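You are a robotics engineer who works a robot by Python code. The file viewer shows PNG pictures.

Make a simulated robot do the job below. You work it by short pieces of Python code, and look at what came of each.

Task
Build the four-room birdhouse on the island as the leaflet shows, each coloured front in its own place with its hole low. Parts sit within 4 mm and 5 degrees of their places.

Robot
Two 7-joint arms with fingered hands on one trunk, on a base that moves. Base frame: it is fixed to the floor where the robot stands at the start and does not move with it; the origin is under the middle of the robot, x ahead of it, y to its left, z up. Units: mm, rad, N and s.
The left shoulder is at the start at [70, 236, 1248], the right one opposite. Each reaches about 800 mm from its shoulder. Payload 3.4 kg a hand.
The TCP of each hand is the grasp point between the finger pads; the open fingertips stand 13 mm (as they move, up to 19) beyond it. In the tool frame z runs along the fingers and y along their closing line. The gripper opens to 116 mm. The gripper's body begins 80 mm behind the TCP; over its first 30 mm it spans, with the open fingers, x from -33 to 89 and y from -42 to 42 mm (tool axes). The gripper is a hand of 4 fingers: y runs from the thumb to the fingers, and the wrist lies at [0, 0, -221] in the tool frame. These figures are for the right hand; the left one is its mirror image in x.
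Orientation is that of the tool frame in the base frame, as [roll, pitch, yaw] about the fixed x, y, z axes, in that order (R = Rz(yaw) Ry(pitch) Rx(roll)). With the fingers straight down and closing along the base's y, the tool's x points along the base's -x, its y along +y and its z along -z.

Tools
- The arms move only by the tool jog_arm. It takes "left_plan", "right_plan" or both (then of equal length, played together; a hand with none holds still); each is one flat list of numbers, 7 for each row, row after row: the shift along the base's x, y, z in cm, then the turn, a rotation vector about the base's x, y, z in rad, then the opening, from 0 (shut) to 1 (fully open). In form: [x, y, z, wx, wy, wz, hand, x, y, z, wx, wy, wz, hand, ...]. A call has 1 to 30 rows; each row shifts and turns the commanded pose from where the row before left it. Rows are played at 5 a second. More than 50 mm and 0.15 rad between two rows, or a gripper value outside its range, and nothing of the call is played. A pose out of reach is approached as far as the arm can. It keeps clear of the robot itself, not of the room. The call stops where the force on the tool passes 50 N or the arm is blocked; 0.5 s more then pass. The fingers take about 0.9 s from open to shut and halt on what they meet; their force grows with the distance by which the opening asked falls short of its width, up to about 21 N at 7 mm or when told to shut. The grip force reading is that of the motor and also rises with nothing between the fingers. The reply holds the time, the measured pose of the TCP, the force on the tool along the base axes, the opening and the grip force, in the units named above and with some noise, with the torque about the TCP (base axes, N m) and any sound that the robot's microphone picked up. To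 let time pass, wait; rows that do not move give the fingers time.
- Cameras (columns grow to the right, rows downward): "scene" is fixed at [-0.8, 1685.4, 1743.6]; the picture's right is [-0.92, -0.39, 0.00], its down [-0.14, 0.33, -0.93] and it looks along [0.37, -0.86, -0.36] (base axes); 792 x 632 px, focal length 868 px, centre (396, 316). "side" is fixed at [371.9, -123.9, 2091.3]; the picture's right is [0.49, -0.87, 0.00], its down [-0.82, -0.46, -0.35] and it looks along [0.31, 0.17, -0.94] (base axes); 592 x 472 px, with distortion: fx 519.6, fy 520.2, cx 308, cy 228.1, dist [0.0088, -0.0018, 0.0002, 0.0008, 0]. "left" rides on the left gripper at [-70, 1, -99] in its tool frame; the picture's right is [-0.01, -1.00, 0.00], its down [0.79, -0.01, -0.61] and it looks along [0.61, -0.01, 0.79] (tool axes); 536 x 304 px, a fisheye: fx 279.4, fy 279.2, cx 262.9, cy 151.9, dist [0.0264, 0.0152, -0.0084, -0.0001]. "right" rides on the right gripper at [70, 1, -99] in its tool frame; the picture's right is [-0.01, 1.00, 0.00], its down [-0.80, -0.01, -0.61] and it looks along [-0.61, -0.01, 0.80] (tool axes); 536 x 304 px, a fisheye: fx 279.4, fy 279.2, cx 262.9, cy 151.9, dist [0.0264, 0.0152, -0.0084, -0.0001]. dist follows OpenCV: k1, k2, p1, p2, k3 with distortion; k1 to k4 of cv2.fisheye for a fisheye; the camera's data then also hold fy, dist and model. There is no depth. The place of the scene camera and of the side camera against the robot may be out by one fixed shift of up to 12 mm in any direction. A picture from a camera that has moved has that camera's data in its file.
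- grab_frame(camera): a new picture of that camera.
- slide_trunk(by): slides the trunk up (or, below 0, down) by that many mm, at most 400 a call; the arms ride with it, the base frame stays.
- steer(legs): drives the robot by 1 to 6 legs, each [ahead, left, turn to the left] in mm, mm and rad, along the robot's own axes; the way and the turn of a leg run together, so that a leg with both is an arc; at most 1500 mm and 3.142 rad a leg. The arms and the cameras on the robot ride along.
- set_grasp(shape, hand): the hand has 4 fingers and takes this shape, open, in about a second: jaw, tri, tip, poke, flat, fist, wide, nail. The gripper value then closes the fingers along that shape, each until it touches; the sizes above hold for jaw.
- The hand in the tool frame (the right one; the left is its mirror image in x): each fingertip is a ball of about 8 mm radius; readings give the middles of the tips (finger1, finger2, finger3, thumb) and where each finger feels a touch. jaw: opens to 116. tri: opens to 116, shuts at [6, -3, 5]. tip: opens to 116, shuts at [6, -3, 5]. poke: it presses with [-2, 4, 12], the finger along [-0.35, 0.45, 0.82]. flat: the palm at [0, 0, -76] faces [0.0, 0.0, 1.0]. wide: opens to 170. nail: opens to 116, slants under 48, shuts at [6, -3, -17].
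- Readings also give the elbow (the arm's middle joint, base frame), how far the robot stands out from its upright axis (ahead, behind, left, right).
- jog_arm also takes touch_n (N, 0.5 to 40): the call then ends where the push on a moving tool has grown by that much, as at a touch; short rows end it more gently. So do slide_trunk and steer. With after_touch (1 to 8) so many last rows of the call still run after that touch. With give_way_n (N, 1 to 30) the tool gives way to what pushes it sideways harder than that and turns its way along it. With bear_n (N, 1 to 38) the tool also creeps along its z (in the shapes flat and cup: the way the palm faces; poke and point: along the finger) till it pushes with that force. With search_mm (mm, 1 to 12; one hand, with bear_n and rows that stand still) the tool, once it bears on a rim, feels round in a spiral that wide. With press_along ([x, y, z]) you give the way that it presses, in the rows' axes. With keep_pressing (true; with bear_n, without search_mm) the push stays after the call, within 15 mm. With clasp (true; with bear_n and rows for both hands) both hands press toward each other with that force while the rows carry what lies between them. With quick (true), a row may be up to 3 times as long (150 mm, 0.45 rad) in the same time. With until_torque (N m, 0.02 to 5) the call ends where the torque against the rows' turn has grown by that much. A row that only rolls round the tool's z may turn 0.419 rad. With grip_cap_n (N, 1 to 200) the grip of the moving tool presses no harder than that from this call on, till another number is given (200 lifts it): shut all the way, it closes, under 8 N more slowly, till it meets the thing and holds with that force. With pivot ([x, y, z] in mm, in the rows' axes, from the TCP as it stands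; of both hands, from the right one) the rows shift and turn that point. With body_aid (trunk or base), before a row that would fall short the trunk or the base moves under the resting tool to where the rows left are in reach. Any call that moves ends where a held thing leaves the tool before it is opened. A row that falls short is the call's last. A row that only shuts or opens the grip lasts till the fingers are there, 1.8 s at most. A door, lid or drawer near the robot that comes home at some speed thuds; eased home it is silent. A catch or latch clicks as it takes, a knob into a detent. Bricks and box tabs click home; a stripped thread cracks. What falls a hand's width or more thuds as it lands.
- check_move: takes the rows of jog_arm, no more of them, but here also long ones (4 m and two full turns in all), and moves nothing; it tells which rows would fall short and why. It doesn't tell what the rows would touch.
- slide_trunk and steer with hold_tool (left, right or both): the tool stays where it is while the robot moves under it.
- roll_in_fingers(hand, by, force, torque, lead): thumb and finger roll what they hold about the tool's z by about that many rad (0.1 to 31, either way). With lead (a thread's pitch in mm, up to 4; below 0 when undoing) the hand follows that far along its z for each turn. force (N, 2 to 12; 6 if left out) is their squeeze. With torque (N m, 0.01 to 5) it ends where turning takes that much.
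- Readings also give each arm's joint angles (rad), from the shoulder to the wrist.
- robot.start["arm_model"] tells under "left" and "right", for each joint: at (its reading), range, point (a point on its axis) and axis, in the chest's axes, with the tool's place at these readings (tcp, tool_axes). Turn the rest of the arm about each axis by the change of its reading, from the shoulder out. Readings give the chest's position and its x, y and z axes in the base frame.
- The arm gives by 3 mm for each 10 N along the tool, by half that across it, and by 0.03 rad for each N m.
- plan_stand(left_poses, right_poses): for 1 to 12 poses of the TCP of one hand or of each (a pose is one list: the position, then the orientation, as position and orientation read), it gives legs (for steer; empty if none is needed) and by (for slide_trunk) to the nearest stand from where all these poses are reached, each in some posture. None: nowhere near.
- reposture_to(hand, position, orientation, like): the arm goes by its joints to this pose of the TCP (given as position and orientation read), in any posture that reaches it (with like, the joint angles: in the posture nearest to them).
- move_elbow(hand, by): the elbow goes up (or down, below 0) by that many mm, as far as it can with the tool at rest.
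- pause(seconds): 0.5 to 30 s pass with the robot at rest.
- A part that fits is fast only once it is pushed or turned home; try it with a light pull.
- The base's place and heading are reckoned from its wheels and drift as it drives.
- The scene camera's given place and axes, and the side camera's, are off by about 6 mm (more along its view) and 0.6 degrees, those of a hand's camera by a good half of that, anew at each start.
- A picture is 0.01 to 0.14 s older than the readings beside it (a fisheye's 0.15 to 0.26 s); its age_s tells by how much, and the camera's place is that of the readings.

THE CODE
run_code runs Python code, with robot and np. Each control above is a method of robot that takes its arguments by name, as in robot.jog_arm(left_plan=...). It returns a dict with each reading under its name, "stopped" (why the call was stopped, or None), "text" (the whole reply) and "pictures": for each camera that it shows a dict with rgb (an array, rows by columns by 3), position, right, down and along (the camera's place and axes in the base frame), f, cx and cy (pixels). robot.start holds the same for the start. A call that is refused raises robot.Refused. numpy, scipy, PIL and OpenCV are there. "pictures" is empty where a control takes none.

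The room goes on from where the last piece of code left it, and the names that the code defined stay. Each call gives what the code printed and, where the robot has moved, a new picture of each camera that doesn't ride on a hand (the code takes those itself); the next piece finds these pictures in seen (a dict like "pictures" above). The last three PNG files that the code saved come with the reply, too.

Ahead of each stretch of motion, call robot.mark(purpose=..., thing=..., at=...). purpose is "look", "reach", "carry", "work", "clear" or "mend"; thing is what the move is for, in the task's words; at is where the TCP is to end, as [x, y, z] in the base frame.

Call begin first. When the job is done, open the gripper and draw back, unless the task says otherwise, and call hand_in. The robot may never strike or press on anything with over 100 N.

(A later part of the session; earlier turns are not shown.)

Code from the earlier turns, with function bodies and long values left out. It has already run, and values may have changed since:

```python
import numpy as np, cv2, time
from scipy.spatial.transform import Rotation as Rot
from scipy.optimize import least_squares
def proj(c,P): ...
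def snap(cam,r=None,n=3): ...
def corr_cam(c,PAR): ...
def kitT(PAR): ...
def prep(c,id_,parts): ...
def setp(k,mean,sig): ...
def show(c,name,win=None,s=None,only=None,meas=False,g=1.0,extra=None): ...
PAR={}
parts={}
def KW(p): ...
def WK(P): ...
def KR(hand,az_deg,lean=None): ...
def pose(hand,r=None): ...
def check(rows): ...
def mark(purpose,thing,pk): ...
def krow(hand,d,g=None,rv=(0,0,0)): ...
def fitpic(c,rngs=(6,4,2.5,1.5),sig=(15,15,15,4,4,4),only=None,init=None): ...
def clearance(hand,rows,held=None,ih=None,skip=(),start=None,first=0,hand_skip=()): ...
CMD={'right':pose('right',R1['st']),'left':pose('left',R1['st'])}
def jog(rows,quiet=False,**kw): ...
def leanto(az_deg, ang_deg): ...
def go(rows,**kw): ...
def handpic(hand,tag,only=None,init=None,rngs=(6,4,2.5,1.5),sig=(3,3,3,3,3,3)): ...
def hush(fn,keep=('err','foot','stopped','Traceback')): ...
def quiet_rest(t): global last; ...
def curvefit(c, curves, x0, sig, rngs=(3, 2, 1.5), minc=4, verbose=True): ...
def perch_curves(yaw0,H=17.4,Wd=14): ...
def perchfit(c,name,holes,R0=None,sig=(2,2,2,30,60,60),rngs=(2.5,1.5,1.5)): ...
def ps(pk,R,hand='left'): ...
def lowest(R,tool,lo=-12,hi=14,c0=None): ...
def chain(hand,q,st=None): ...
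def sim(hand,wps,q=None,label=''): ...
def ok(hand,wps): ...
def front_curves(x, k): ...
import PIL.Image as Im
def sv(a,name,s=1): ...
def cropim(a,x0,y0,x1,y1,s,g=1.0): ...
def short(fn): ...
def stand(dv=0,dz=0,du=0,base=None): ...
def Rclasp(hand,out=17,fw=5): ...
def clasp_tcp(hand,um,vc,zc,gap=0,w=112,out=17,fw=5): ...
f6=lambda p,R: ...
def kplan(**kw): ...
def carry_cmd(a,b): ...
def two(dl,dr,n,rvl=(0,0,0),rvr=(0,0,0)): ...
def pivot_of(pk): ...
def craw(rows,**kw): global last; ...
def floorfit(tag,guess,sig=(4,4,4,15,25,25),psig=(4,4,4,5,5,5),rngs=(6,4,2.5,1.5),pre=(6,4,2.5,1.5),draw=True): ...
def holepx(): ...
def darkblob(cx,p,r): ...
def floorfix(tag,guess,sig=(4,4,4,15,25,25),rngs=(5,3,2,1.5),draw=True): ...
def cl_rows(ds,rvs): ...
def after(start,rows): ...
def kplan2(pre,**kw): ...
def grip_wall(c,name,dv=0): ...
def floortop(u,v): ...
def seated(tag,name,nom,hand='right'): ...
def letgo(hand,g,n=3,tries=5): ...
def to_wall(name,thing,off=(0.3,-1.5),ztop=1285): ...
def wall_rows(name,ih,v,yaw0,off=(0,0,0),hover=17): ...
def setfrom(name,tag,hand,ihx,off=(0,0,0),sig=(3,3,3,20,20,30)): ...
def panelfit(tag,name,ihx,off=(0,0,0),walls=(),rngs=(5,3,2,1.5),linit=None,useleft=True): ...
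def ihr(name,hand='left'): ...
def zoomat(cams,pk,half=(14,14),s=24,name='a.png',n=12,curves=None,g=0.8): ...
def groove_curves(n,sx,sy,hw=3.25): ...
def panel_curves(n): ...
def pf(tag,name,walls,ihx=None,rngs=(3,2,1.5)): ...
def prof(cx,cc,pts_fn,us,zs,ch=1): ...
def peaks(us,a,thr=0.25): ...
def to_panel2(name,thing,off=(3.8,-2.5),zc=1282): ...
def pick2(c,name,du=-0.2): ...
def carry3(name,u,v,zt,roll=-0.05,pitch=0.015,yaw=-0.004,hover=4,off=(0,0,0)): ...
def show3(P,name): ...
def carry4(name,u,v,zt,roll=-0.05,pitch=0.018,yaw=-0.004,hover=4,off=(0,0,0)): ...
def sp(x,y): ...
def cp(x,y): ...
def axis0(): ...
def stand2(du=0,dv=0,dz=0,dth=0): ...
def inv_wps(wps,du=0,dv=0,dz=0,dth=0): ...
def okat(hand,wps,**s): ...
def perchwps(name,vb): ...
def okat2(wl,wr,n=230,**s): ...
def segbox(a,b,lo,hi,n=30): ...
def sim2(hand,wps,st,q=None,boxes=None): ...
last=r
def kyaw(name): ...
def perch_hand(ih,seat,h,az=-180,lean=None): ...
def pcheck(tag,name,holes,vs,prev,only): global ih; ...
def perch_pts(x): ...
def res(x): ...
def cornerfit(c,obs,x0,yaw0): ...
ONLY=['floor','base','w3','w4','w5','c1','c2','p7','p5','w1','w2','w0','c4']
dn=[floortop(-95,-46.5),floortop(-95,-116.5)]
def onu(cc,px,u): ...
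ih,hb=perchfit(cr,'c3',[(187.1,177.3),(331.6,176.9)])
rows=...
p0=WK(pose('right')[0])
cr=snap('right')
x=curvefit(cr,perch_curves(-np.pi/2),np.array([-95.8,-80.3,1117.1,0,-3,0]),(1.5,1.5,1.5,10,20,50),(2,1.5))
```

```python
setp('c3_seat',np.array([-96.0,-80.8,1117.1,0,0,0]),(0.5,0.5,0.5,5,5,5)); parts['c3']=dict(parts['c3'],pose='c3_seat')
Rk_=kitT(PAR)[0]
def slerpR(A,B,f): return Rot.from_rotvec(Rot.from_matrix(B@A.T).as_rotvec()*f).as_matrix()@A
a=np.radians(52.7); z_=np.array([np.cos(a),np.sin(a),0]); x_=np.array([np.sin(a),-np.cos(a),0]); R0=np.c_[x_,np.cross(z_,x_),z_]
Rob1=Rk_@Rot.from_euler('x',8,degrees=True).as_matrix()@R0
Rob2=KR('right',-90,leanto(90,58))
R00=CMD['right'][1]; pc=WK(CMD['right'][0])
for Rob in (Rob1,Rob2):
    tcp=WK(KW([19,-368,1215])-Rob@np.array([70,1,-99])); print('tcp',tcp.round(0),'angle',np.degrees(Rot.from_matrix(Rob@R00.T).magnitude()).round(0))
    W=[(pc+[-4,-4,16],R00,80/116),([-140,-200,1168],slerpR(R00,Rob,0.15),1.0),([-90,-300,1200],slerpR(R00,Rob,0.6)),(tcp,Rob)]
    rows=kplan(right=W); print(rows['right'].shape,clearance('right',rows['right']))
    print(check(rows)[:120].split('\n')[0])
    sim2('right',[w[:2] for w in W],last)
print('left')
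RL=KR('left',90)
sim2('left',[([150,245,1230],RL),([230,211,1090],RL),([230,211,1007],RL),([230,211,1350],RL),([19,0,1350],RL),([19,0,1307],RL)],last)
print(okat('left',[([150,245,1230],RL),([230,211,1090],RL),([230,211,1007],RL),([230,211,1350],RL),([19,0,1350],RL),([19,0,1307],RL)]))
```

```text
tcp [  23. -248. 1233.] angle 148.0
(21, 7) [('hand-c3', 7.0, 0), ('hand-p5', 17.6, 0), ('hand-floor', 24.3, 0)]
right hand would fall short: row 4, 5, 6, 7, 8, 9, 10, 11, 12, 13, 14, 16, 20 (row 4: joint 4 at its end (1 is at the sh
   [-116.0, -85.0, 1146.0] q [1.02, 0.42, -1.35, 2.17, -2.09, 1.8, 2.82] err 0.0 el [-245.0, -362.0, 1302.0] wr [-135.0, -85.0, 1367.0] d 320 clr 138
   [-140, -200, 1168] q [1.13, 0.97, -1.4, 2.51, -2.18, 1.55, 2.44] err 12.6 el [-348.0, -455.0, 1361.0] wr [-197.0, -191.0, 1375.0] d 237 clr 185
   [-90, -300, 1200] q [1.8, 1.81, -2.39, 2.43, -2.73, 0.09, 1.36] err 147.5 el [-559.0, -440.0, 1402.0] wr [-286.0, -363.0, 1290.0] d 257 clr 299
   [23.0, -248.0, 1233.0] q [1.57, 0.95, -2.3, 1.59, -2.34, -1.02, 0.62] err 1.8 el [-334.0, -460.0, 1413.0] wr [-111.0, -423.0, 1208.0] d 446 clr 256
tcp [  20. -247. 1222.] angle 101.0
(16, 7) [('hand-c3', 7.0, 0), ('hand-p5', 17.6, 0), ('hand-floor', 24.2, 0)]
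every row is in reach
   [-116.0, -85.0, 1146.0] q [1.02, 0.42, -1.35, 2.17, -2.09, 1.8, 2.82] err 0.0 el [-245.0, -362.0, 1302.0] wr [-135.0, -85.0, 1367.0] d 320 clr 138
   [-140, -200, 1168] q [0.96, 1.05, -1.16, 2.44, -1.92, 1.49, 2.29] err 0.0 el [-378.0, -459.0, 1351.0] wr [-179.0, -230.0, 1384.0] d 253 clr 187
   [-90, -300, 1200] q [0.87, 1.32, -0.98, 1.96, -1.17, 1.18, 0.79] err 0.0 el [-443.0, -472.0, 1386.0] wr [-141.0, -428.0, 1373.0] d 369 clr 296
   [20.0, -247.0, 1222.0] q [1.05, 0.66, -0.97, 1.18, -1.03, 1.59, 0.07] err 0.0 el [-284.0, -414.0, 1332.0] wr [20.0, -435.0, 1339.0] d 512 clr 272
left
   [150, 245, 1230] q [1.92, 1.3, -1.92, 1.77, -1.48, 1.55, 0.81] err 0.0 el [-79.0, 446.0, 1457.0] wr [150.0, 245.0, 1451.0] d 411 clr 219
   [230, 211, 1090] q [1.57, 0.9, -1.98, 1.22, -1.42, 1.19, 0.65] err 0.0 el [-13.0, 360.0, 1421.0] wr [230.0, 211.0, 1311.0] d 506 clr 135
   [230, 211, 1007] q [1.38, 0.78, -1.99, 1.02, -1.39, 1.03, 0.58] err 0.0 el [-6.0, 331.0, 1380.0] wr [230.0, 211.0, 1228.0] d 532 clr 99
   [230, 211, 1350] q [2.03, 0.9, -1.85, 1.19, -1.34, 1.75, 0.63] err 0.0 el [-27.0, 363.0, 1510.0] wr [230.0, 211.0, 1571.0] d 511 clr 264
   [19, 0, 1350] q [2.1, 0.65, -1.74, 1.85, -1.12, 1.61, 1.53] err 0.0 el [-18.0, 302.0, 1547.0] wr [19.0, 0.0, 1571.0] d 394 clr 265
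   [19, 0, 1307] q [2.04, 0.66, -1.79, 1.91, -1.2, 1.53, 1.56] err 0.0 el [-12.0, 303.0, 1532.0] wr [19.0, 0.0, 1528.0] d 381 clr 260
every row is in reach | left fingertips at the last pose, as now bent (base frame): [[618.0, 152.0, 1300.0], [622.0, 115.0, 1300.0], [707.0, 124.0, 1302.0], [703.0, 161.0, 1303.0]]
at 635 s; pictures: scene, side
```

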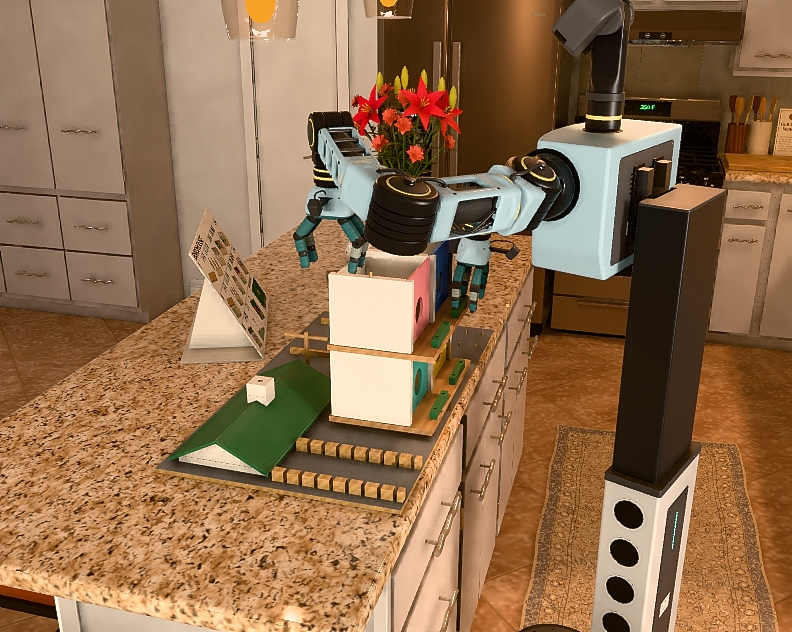

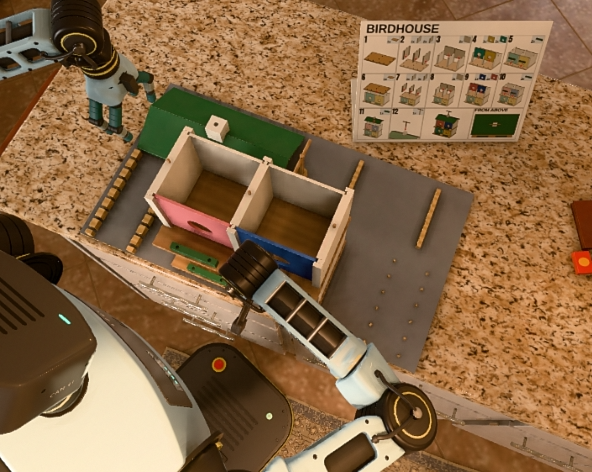

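```python
Rob=KR('right',-90,leanto(90,68))
tcp=WK(KW([19,-400,1210])-Rob@np.array([70,1,-99])); print(tcp.round(0))
WR=[(pc+[-4,-4,16],R00,80/116),([-125,-200,1165],slerpR(R00,Rob,0.1),1.0),([-50,-290,1200],slerpR(R00,Rob,0.6)),(tcp,Rob)]
OFFL=np.array([-1.5,0.8,-1.2])
WL=[([150,245,1235],RL),(np.array([230,213,1085])-OFFL,RL,70/116)]
rows=kplan(right=WR,left=WL); print({h:r.shape for h,r in rows.items()})
clr=clearance('right',rows['right']); cll=clearance('left',rows['left']); print(clr,cll)
t=check(rows); print(t[:150])
if 'every row is in reach' in t and min([x[1] for x in clr+cll])>5:
    mark('reach','roof',[230,211,1007])
    go(rows); quiet_rest(0.6)
    cl=handpic('left','166',only=['base','floor','w3','w4','w5','w2','chim'],rngs=(6,4,2.5,1.5),sig=(4,4,3,4,4,6),init=PAR['pic_le151'])
    cr=handpic('right','166',only=['w0','floor','w1'],rngs=(6,4,2.5,1.5),sig=(3,3,3,3,3,3),init=PAR['pic_ri151'])
    show(cl,'a.png'); show(cr,'b.png')
```

```text
[  20. -282. 1238.]
{'right': (17, 7), 'left': (17, 7)}
[('hand-c3', 7.0, 0), ('hand-p5', 17.4, 0), ('hand-floor', 24.2, 0)] []
every row is in reach
left fingertips at the last pose, as now bent (base frame): [[804.0, 388.0, 1079.0], [809.0, 350.0, 1079.0], [894.0, 360.0, 1081
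t 639.4 stopped None
right kit [  21.01 -282.3  1237.4 ] az -89.92 z-axis [-0.0028, 0.9284, -0.3717] F [-0.6 -0.1  0. ] T [-0.02 -0.01  0.03] w 115.4 gf 0.0 q [1.051, 0.614, -0.894, 0.948, -0.929, 1.744, -0.047]
left kit [ 233.5   211.26 1084.5 ] az 89.79 z-axis [0.0156, -0.0021, -0.9999] F [-0.3 -0.2  0.3] T [ 0.03  0.01 -0.02] w 69.1 gf 0.1 q [1.564, 0.909, -1.977, 1.218, -1.433, 1.168, 0.639]
  | left_fingertips: [[-19.0, 43.1, 5.3], [19.0, 43.0, 4.7], [18.9, -43.0, 5.6], [-18.3, -43.7, 4.5]]
  | right_fingertips: [[19.1, 66.6, 3.9], [-19.5, 66.5, 4.9], [-18.8, -66.0, 4.8], [19.2, -65.5, 5.0]]
  | left joints allow a turn about the tool's z of: [3.491, -2.443]
  | right joints allow a turn about the tool's z of: [3.142, -2.967]
res [('le166', 306, 0.51)]
le166 [ 3.31 -1.08 -2.56 -2.44 -0.34  0.28] [0.85 1.13 0.47 0.22 0.19 0.16]
true [ 231.94  210.96 1083.3 ] az 89.87 [ 0.013  0.001 -1.   ] offset [-2.58  0.43 -0.7 ]
res [('ri166', 92, 0.31)]
ri166 [ 0.78 -0.08  4.93  2.19 -1.19 -2.91] [2.8  2.86 1.91 0.75 0.65 0.35]
true [  19.18 -284.8  1235.5 ] az -90.42 [-0.006  0.928 -0.372] offset [-2.23 -2.46 -2.  ]
at 640 s; pictures: scene, side, a.png, b.png
```

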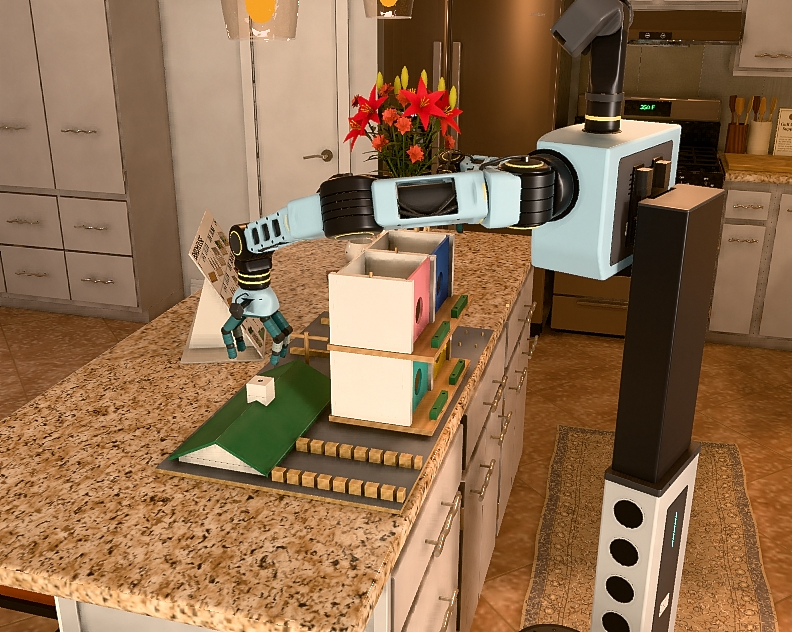

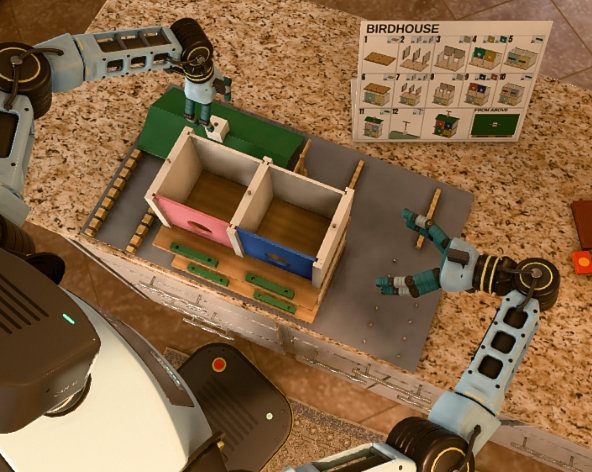

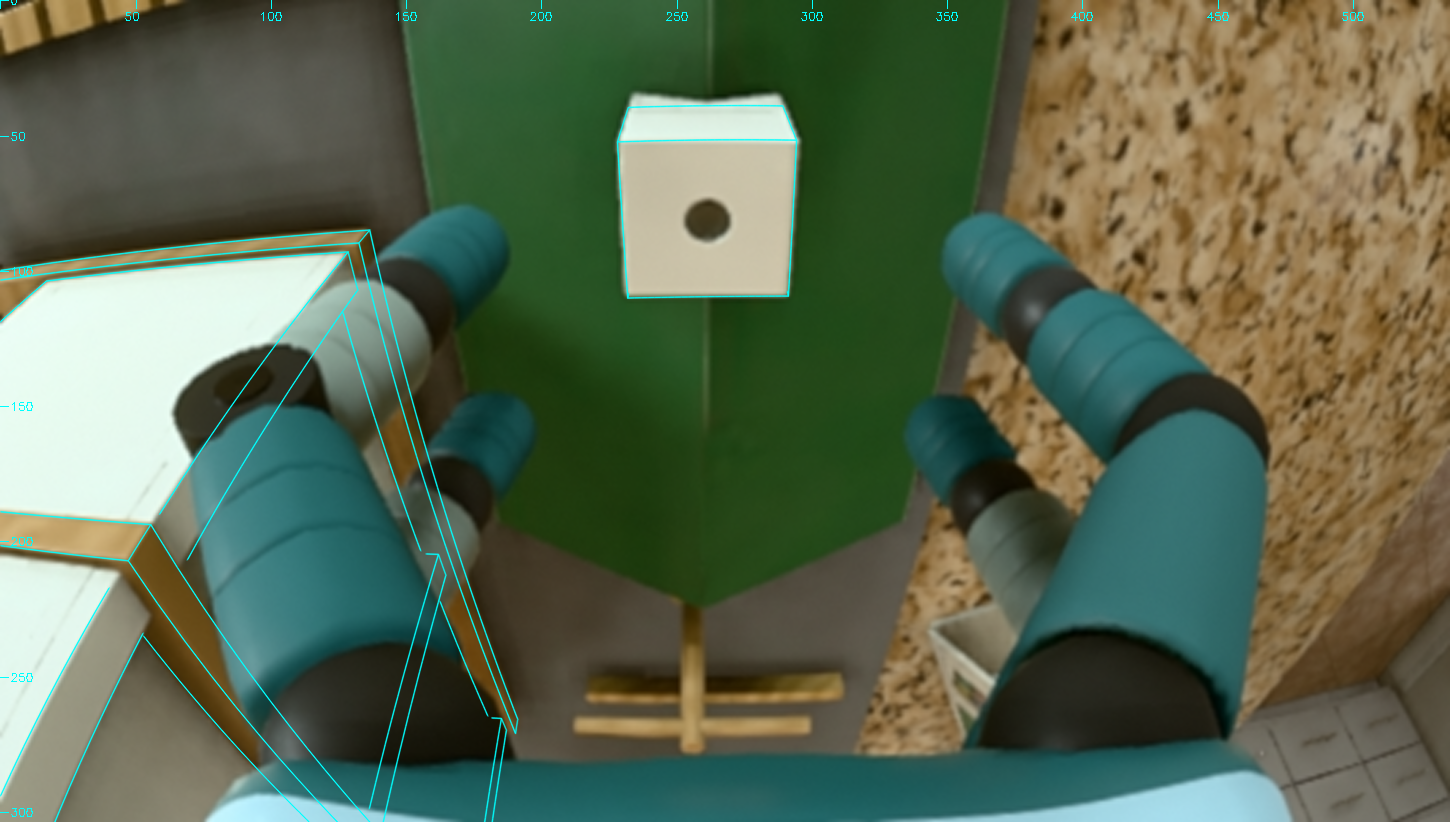

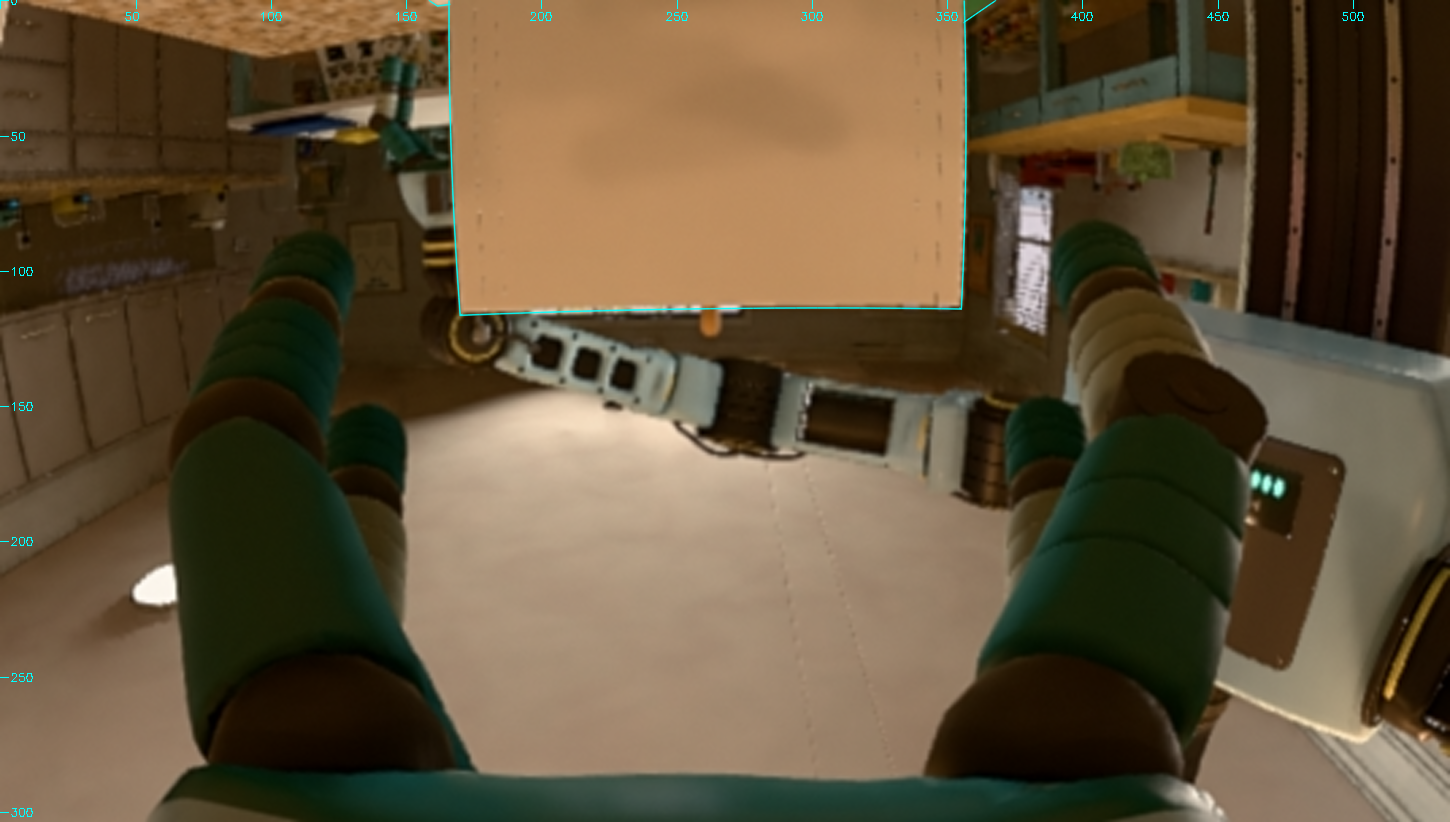

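```python
def fixed(cam,tag,only=('w0','w1','w2','floor','base','w3','w4','w5')):
    c=snap(cam,n=6); prep(c,cam[:2]+tag,parts)
    hush(lambda: fitpic(c,rngs=(2.5,1.5),sig=(1,1,1,1,1,1),only=list(only)),keep=('res',cam[:2]+tag))
    return c
csc=fixed('scene','166'); csi=fixed('side','166')
show(csc,'a.png',(150,340,340,490),7.5,only=['chim','w5'])
show(csi,'b.png',(125,75,335,195),7,only=['chim'],g=0.7)
short(proj); short(corr_cam)
```

```text
res [('sc166', 438, 0.34)]
sc166 [ 0.2  -0.01 -0.18  0.03  0.33 -1.46] [0.44 0.49 0.64 0.81 0.74 0.69]
res [('si166', 303, 0.13)]
si166 [-0.02 -0.18 -0.38  0.32 -0.25 -0.37] [0.65 0.55 0.5  0.55 0.63 0.43]
proj (c, P) np .atleast_2d np .array P float () () =>P P np .array c 'position' [] () - camR + NULL c () .T @ =>X c 'f' [] store_fast_load_fast:fx, c .get + NULL|self 'fy' fx () store_fast_load_fast:fy, c .get + NULL|self 'model' None () =>m m 'fisheye' compare_op:bool(==) pop_jump_if_false:to L1 c 'dist' [] =>k np .hypot X None None build_slice: 0 build_tuple: [] X None None build_slice: 1 build_tuple: [] () =>r np .arctan2 load_fast_load_fast:r, X None None build_slice: 2 build_tuple: [] () =>th th 1 k 0 [] th 2 ** * + k 1 [] th 4 ** * + k 2 [] th 6 ** * + k 3 [] th 8 ** * + * =>td X None None build_slice: 0 build_tuple: [] td * np .maximum r 1e-09 () / store_fast_load_fast:x, X None None build_slice: 1 build_tuple: [] td * np .maximum r 1e-09 () / =>y jump_forward:to L2 X None None build_slice: 0 build_tuple: [] X None None build_slice: 2 build_tuple: [] / store_fast_load_fast:x, X None None build_slice: 1 build_tuple: [] X None None build_slice: 2 build_tuple: [] / =>y m pop_jump_if_none:to L2 c 'dist' [] unpack_sequence: store_fast_store_fast:k1, k2 store_fast_store_fast:p1, p2 =>k3 load_fast_load_fast:x, x * load_fast_load_fast:y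, y * + =>r2 1 k1 r2 * + k2 r2 2 ** * + k3 r2 3 ** * + =>d x d * 2 p1 * x * y * + p2 r2 2 x * x * + * + y d * p1 r2 2 y * y * + * + 2 p2 * x * y * + store_fast_store_fast:y, x np .stack load_fast_load_fast:fx, x * c 'cx' [] + load_fast_load_fast:fy, y * c 'cy' [] + build_list: 1 () ret

corr_cam (c, PAR) PAR 'cam_' c 'name' [] + [] .copy + NULL|self () =>d 'id' c contains_op: pop_jump_if_false:to L1 'pic_' c 'id' [] + PAR contains_op: pop_jump_if_false:to L1 load_fast_load_fast:d, PAR 'pic_' c 'id' [] + [] + =>d camR + NULL c () store_fast_load_fast:R, c .items + NULL|self () get_iter: load_fast_and_clear:k load_fast_and_clear:v swap: build_map: swap: get_iter: for_iter:to L3 unpack_sequence: store_fast_store_fast:k, v load_fast_load_fast:k, v map_add: jump_backward:to L2 end_for: ; =>q =>k =>v Rot .from_rotvec + NULL|self d None 3 binary_slice: 0.001 * () .as_matrix + NULL|self () .T R @ =>Rn Rn unpack_sequence: q 'right' []= q 'down' []= q 'along' []= np .array + NULL|self c 'position' [] () d 3 6 binary_slice: R @ + q 'position' []= 'f_' c 'name' [] + PAR contains_op: pop_jump_if_false:to L4 1 PAR 'f_' c 'name' [] + [] 0 [] 0.001 * + store_fast_load_fast:s, c 'f' [] s * q 'f' []= c .get + NULL|self 'fy' c 'f' [] () s * q 'fy' []= q ret swap: ; swap: =>v =>k reraise:
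at 640 s; pictures: a.png, b.png
```

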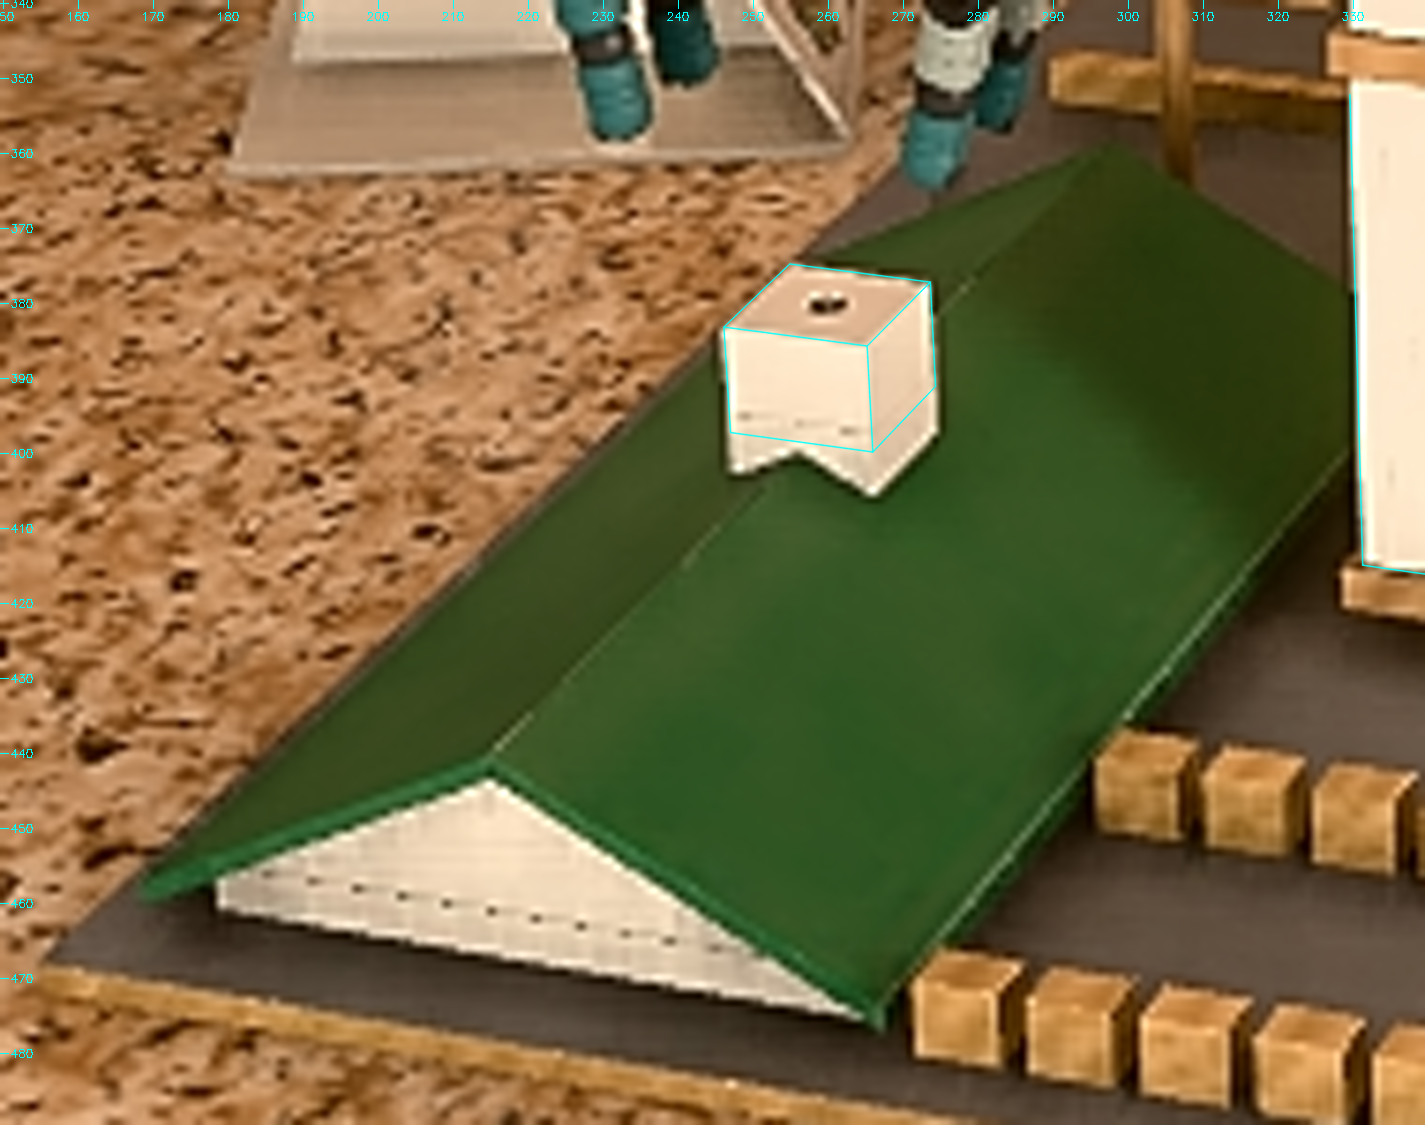

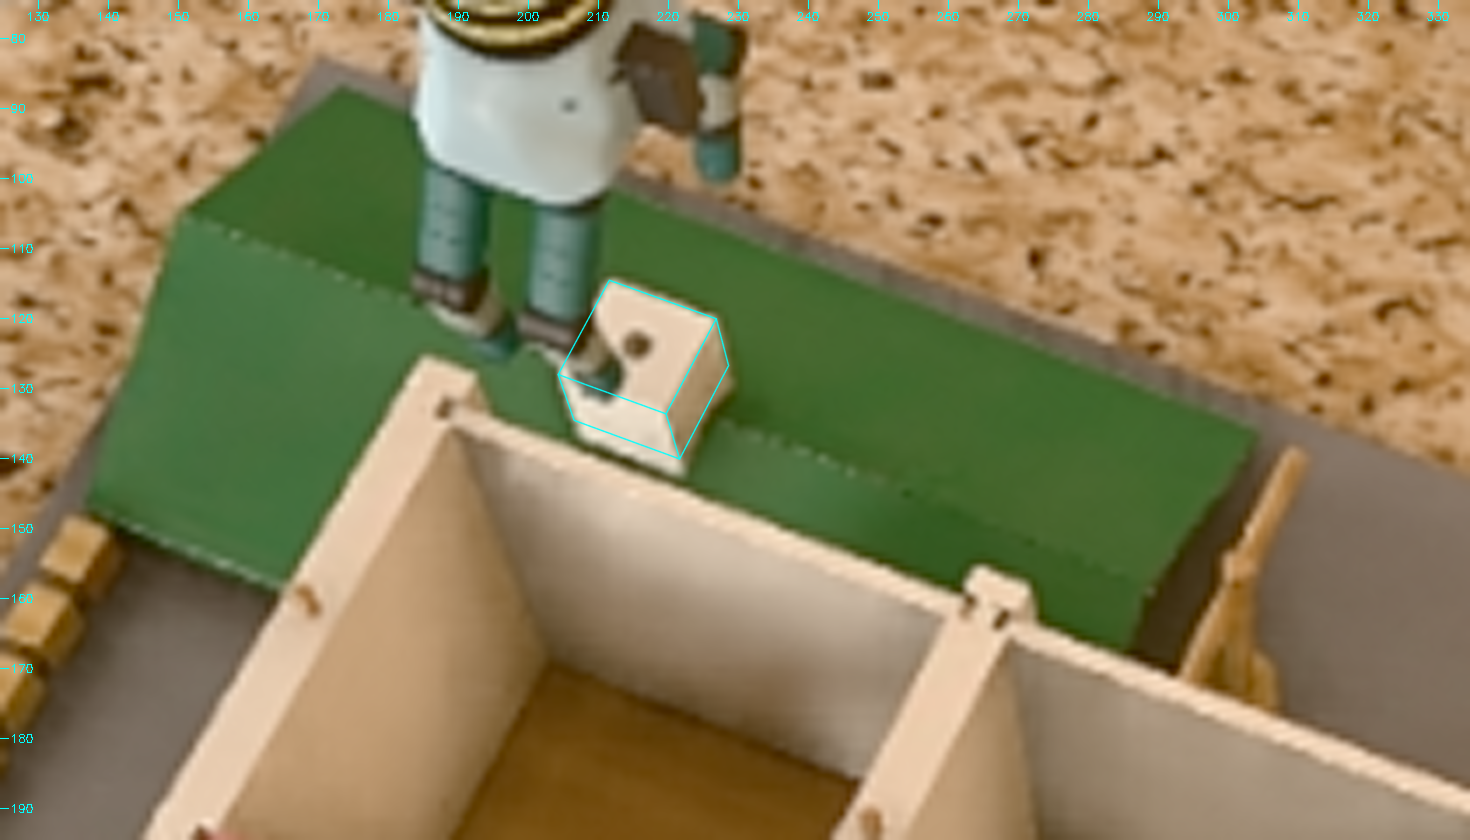

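```python
from scipy.ndimage import map_coordinates, gaussian_filter
DN=['we','ze','zr','ls','hc','zc','wb','lb','ts']
def roofV(d):
    we,ze,zr,ls,hc,zc,wb,lb,ts=d; V={}
    sl=(zr-ze)/we; nn=np.array([sl,1])/np.hypot(sl,1)
    for sv,s in (('L',1),('R',-1)):
        V['r'+sv]=(0,s*ls,zr); V['ru'+sv]=(0,s*ls,zr-ts/nn[1])
        for su,t in (('B',1),('F',-1)):
            V['e'+su+sv]=(t*we,s*ls,ze); V['eu'+su+sv]=(t*(we-ts*nn[0]),s*ls,ze-ts*nn[1])
            V['c'+su+sv]=(t*hc,s*hc,zc); V['cf'+su+sv]=(t*hc,s*hc,zr-hc*sl)
            V['b'+su+sv]=(t*wb,s*lb,0); V['bt'+su+sv]=(t*wb,s*lb,8)
        V['cr'+sv]=(0,s*hc,zr)
    return {k:np.array(v,float) for k,v in V.items()}
def poseR(x): return Rot.from_rotvec(np.array([x[4],x[5],x[3]])/1000).as_matrix()
def KWn(P): R,t=kitT(PAR); return np.atleast_2d(P)@R.T+t
def roofP(x,d,L): return KWn(np.atleast_2d(L)@poseR(x).T+x[:3])
cams={'sc':corr_cam(csc,PAR),'si':corr_cam(csi,PAR),'le':corr_cam(cl,PAR)}
def px(w,s,X,Y): return np.array([w[0]+X/s-0.5,w[1]+Y/s-0.5])
O=[('sc',k,px((150,340),7.5,*p)) for k,p in dict(rL=(489,757),rR=(1110,143),eBL=(137,884),eFL=(886,1008),bBL=(218,909),cfBL=(731,474),cfFL=(873,497),cfFR=(937,432),cBL=(721,327),cBR=(790,263),cFR=(932,282),euFL=(880,1032),ruL=(487,777)).items()]
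O+=[('si',k,px((125,75),7,*p)) for k,p in dict(eBL=(342,86),rL=(179,213),eFL=(88,497),eBR=(1259,433),rR=(1149,592),cBL=(608,280),cBR=(716,319)).items()]
O+=[('le',k,px((0,0),2.705,*p)) for k,p in dict(rR=(704,607),eBR=(903,519),cFL=(618,141),cBL=(798,139),cFR=(627,298),cBR=(789,296),cfFL=(633,94),cfBL=(780,95)).items()]
d0=np.array([95,10,60,185,20,94,85,175,6.]); x0=np.array([230,211,927.4,0,0,0.])
def res(p):
    x=p[:6]; d=p[6:]; V=roofV(d)
    r=[(proj(cams[c],roofP(x,d,V[k]))[0]-o) for c,k,o in O]
    return np.r_[np.ravel(r),(x[2]-927.4)/0.3,x[4]/2,x[5]/2,(d-d0)/15]
s=least_squares(res,np.r_[x0,d0]); XR,DR=s.x[:6],s.x[6:]
print(XR.round(1),dict(zip(DN,DR.round(1)))); print(np.abs(s.fun[:2*len(O)]).max().round(2),np.std(s.fun[:2*len(O)]).round(2))
```

```text
[230.3 211.3 927.4  -3.6   0.4   0.1] {'we': np.float64(97.5), 'ze': np.float64(10.5), 'zr': np.float64(61.4), 'ls': np.float64(187.4), 'hc': np.float64(20.0), 'zc': np.float64(94.2), 'wb': np.float64(83.7), 'lb': np.float64(176.6), 'ts': np.float64(5.3)}
1.89 0.44
at 640 s; pictures: none, as the robot has not moved
```

```python
def wmeas(img,cc,A,B,rng,step=3.0,minc=5,f0=0.04,f1=0.96):
    pa,pb=proj(cc,np.array([A,B])); n=max(3,int(np.linalg.norm(pb-pa)*(f1-f0)/step)); f=np.linspace(f0,f1,n)
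    P=A+f[:,None]*(B-A); q=proj(cc,P); tg=proj(cc,P+(B-A)*1e-3)-q; tg/=np.linalg.norm(tg,axis=1)[:,None]; nr=np.c_[-tg[:,1],tg[:,0]]
    s=np.arange(-rng-0.75,rng+0.76,0.25); H,Wd=img.shape[:2]; out=[]
    for i in range(n):
        if not(3<q[i,0]<Wd-4 and 3<q[i,1]<H-4): continue
        pts=q[i]+s[:,None,None]*nr[i]+np.array([-1,0,1])[None,:,None]*tg[i]
        pr=np.stack([map_coordinates(img[...,k],[pts[...,1],pts[...,0]],order=1).mean(1) for k in range(3)],1)
        g=np.linalg.norm(pr[4:]-pr[:-4],axis=1); ss=s[2:-2]; k=int(np.argmax(g))
        if k==0 or k==len(g)-1 or g[k]<minc: continue
        w=np.maximum(g-0.6*g[k],0); lo=k; hi=k
        while lo>0 and w[lo-1]>0: lo-=1
        while hi<len(g)-1 and w[hi+1]>0: hi+=1
        o=(w[lo:hi+1]*ss[lo:hi+1]).sum()/w[lo:hi+1].sum()
        out.append((f[i],*(q[i]+o*nr[i]),*nr[i]))
    return np.array(out).reshape(-1,5)
def wfit(views,x0,d0,sx,sd,rngs=(2.5,1.5,1.2),verbose=True,Vf=None):
    Vf=Vf or roofV; p=np.r_[x0,d0]; p0=p.copy(); sg=np.r_[sx,sd]; fr=sg>0
    for rng in rngs:
        V=Vf(p[6:]); M=[]
        for c,segs in views:
            cc=corr_cam(c,PAR); img=c['flt'].astype(float)
            for sgm in segs:
                a,b=sgm[:2]; f0,f1=sgm[2:4] if len(sgm)>2 else (0.04,0.96)
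                A,B=roofP(p[:6],None,np.array([V[a],V[b]])); m=wmeas(img,cc,A,B,rng,f0=f0,f1=f1)
                if len(m): M.append((cc,a,b,m,c['name']))
        def resid(pp):
            V=Vf(pp[6:]); out=[]
            for cc,a,b,m,_ in M:
                q=proj(cc,roofP(pp[:6],None,V[a]+m[:,:1]*(V[b]-V[a]))); out.append(((q-m[:,1:3])*m[:,3:5]).sum(1))
            return out
        def res(z):
            pp=p.copy(); pp[fr]=z; o=resid(pp)
            e=np.concatenate([np.sign(r)*np.sqrt(np.log1p((r/0.4)**2))*min(1,np.sqrt(10/len(r))) for r in o])
            return np.r_[e,(z-p0[fr])/sg[fr]]
        s=least_squares(res,p[fr],x_scale=sg[fr]); p[fr]=s.x
    sd_=np.zeros(len(p)); sd_[fr]=np.sqrt(np.diag(np.linalg.inv(s.jac.T@s.jac)))
    if verbose:
        print('pose',p[:6].round(2).tolist(),'sd',sd_[:6].round(2).tolist())
        if fr[6:].any(): print('dims',p[6:].round(2).tolist(),'sd',sd_[6:].round(2).tolist())
        print(' '.join('%s:%s-%s %d/%.2f'%(nm[:2],a,b,len(r),np.median(r)) for (cc,a,b,m,nm),r in zip(M,resid(p))))
    return p[:6],p[6:]
def wlines(x,d,segs,Vf=None):
    V=(Vf or roofV)(d); return [roofP(x,d,V[s[0]]+np.linspace(*(s[2:4] if len(s)>2 else (0,1)),25)[:,None]*(V[s[1]]-V[s[0]])) for s in segs]
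def wshow(c,lines,file,win=None,s=None,g=0.8):
    H,Wd=c['flt'].shape[:2]; win=win or (0,0,Wd,H); s=s or min(1450/(win[2]-win[0]),1100/(win[3]-win[1]))
    im=np.array(cropim(c['flt'],*win,s,g)); cc=corr_cam(c,PAR)
    for L in lines:
        q=((proj(cc,L)+0.5-win[:2])*s-0.5); cv2.polylines(im,[np.round(q*16).astype(np.int32)],False,(0,255,255),1,cv2.LINE_AA,4)
    if file: Im.fromarray(im).save(file)
    return im
import cv2
CH=[('cBL','cBR'),('cFL','cFR'),('cBL','cFL'),('cBR','cFR')]
S_sc=[('rR','eFR',0.05,0.8),('rR','eBR',0.05,0.7),('euFL','euFR',0.03,0.6),('bBL','bFL',0.03,0.85),('ruL','euBL',0.05,0.7),('ruL','euFL',0.05,0.85),('rL','eBL'),('cBL','cBR'),('cBR','cFR'),('cBL','cfBL'),('cFR','cfFR'),('cfFL','cfFR'),('cfFL','crL'),('cfBL','crL'),('bBL','btBL',0.2,0.8)]
S_si=[('rL','eBL'),('rL','eFL'),('eBL','eBR',0.35,0.97),('eBL','eBR',0.02,0.07),('rR','eBR'),('euFL','euFR',0.08,0.2),('cBL','cBR')]
S_le=CH[:2]+[('cBR','cFR'),('rR','eBR'),('rR','eFR',0.04,0.9),('eBL','eBR',0.25,0.5),('eBL','eBR',0.8,0.97),('eFL','eFR',0.25,0.5),('cfFL','crL'),('cfBL','crL'),('cBL','cfBL'),('cFL','cfFL')]
XR,DR=wfit([(csc,S_sc),(csi,S_si),(cl,S_le)],XR,DR,[2,2,0.3,10,2,2],[2,2,2,2,1,2,3,3,1.5])
wshow(csc,wlines(XR,DR,S_sc),'a.png',(150,340,340,490)); wshow(cl,wlines(XR,DR,S_le),'b.png',(100,0,430,260)); _=wshow(csi,wlines(XR,DR,S_si),'c.png',(125,75,335,195))
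```

```text
pose [229.79, 211.35, 927.42, -4.6, 0.68, 3.49] sd [0.07, 0.11, 0.29, 0.98, 0.81, 0.83]
dims [97.48, 11.26, 61.51, 187.81, 20.11, 94.11, 83.9, 176.53, 5.44] sd [0.15, 0.38, 0.36, 0.23, 0.06, 0.41, 0.63, 0.63, 0.28]
sc:rR-eFR 11/-0.05 sc:rR-eBR 9/-0.40 sc:euFL-euFR 21/0.10 sc:bBL-bFL 23/-0.00 sc:ruL-euBL 10/-0.01 sc:ruL-euFL 16/-0.07 sc:rL-eBL 14/-0.05 sc:cBL-cBR 3/-0.32 sc:cBR-cFR 5/-0.05 sc:cBL-cfBL 6/-0.07 sc:cFR-cfFR 6/-0.26 sc:cfFL-cfFR 3/0.30 sc:cfFL-crL 3/0.09 sc:cfBL-crL 3/0.12 sc:bBL-btBL 3/0.01 si:rL-eBL 9/-0.02 si:rL-eFL 11/0.22 si:eBL-eBR 29/-0.04 si:eBL-eBR 3/0.23 si:rR-eBR 8/-0.44 si:euFL-euFR 5/-0.82 si:cBL-cBR 4/0.09 le:cBL-cBR 17/0.05 le:cFL-cFR 17/-0.06 le:cBR-cFR 18/0.01 le:rR-eBR 24/-0.20 le:rR-eFR 23/-0.31 le:eBL-eBR 12/-0.59 le:eBL-eBR 9/-0.16 le:eFL-eFR 13/-0.22 le:cfFL-crL 8/0.06 le:cfBL-crL 8/-0.08 le:cBL-cfBL 5/0.01 le:cFL-cfFL 5/-0.36
at 640 s; pictures: a.png, b.png, c.png
```

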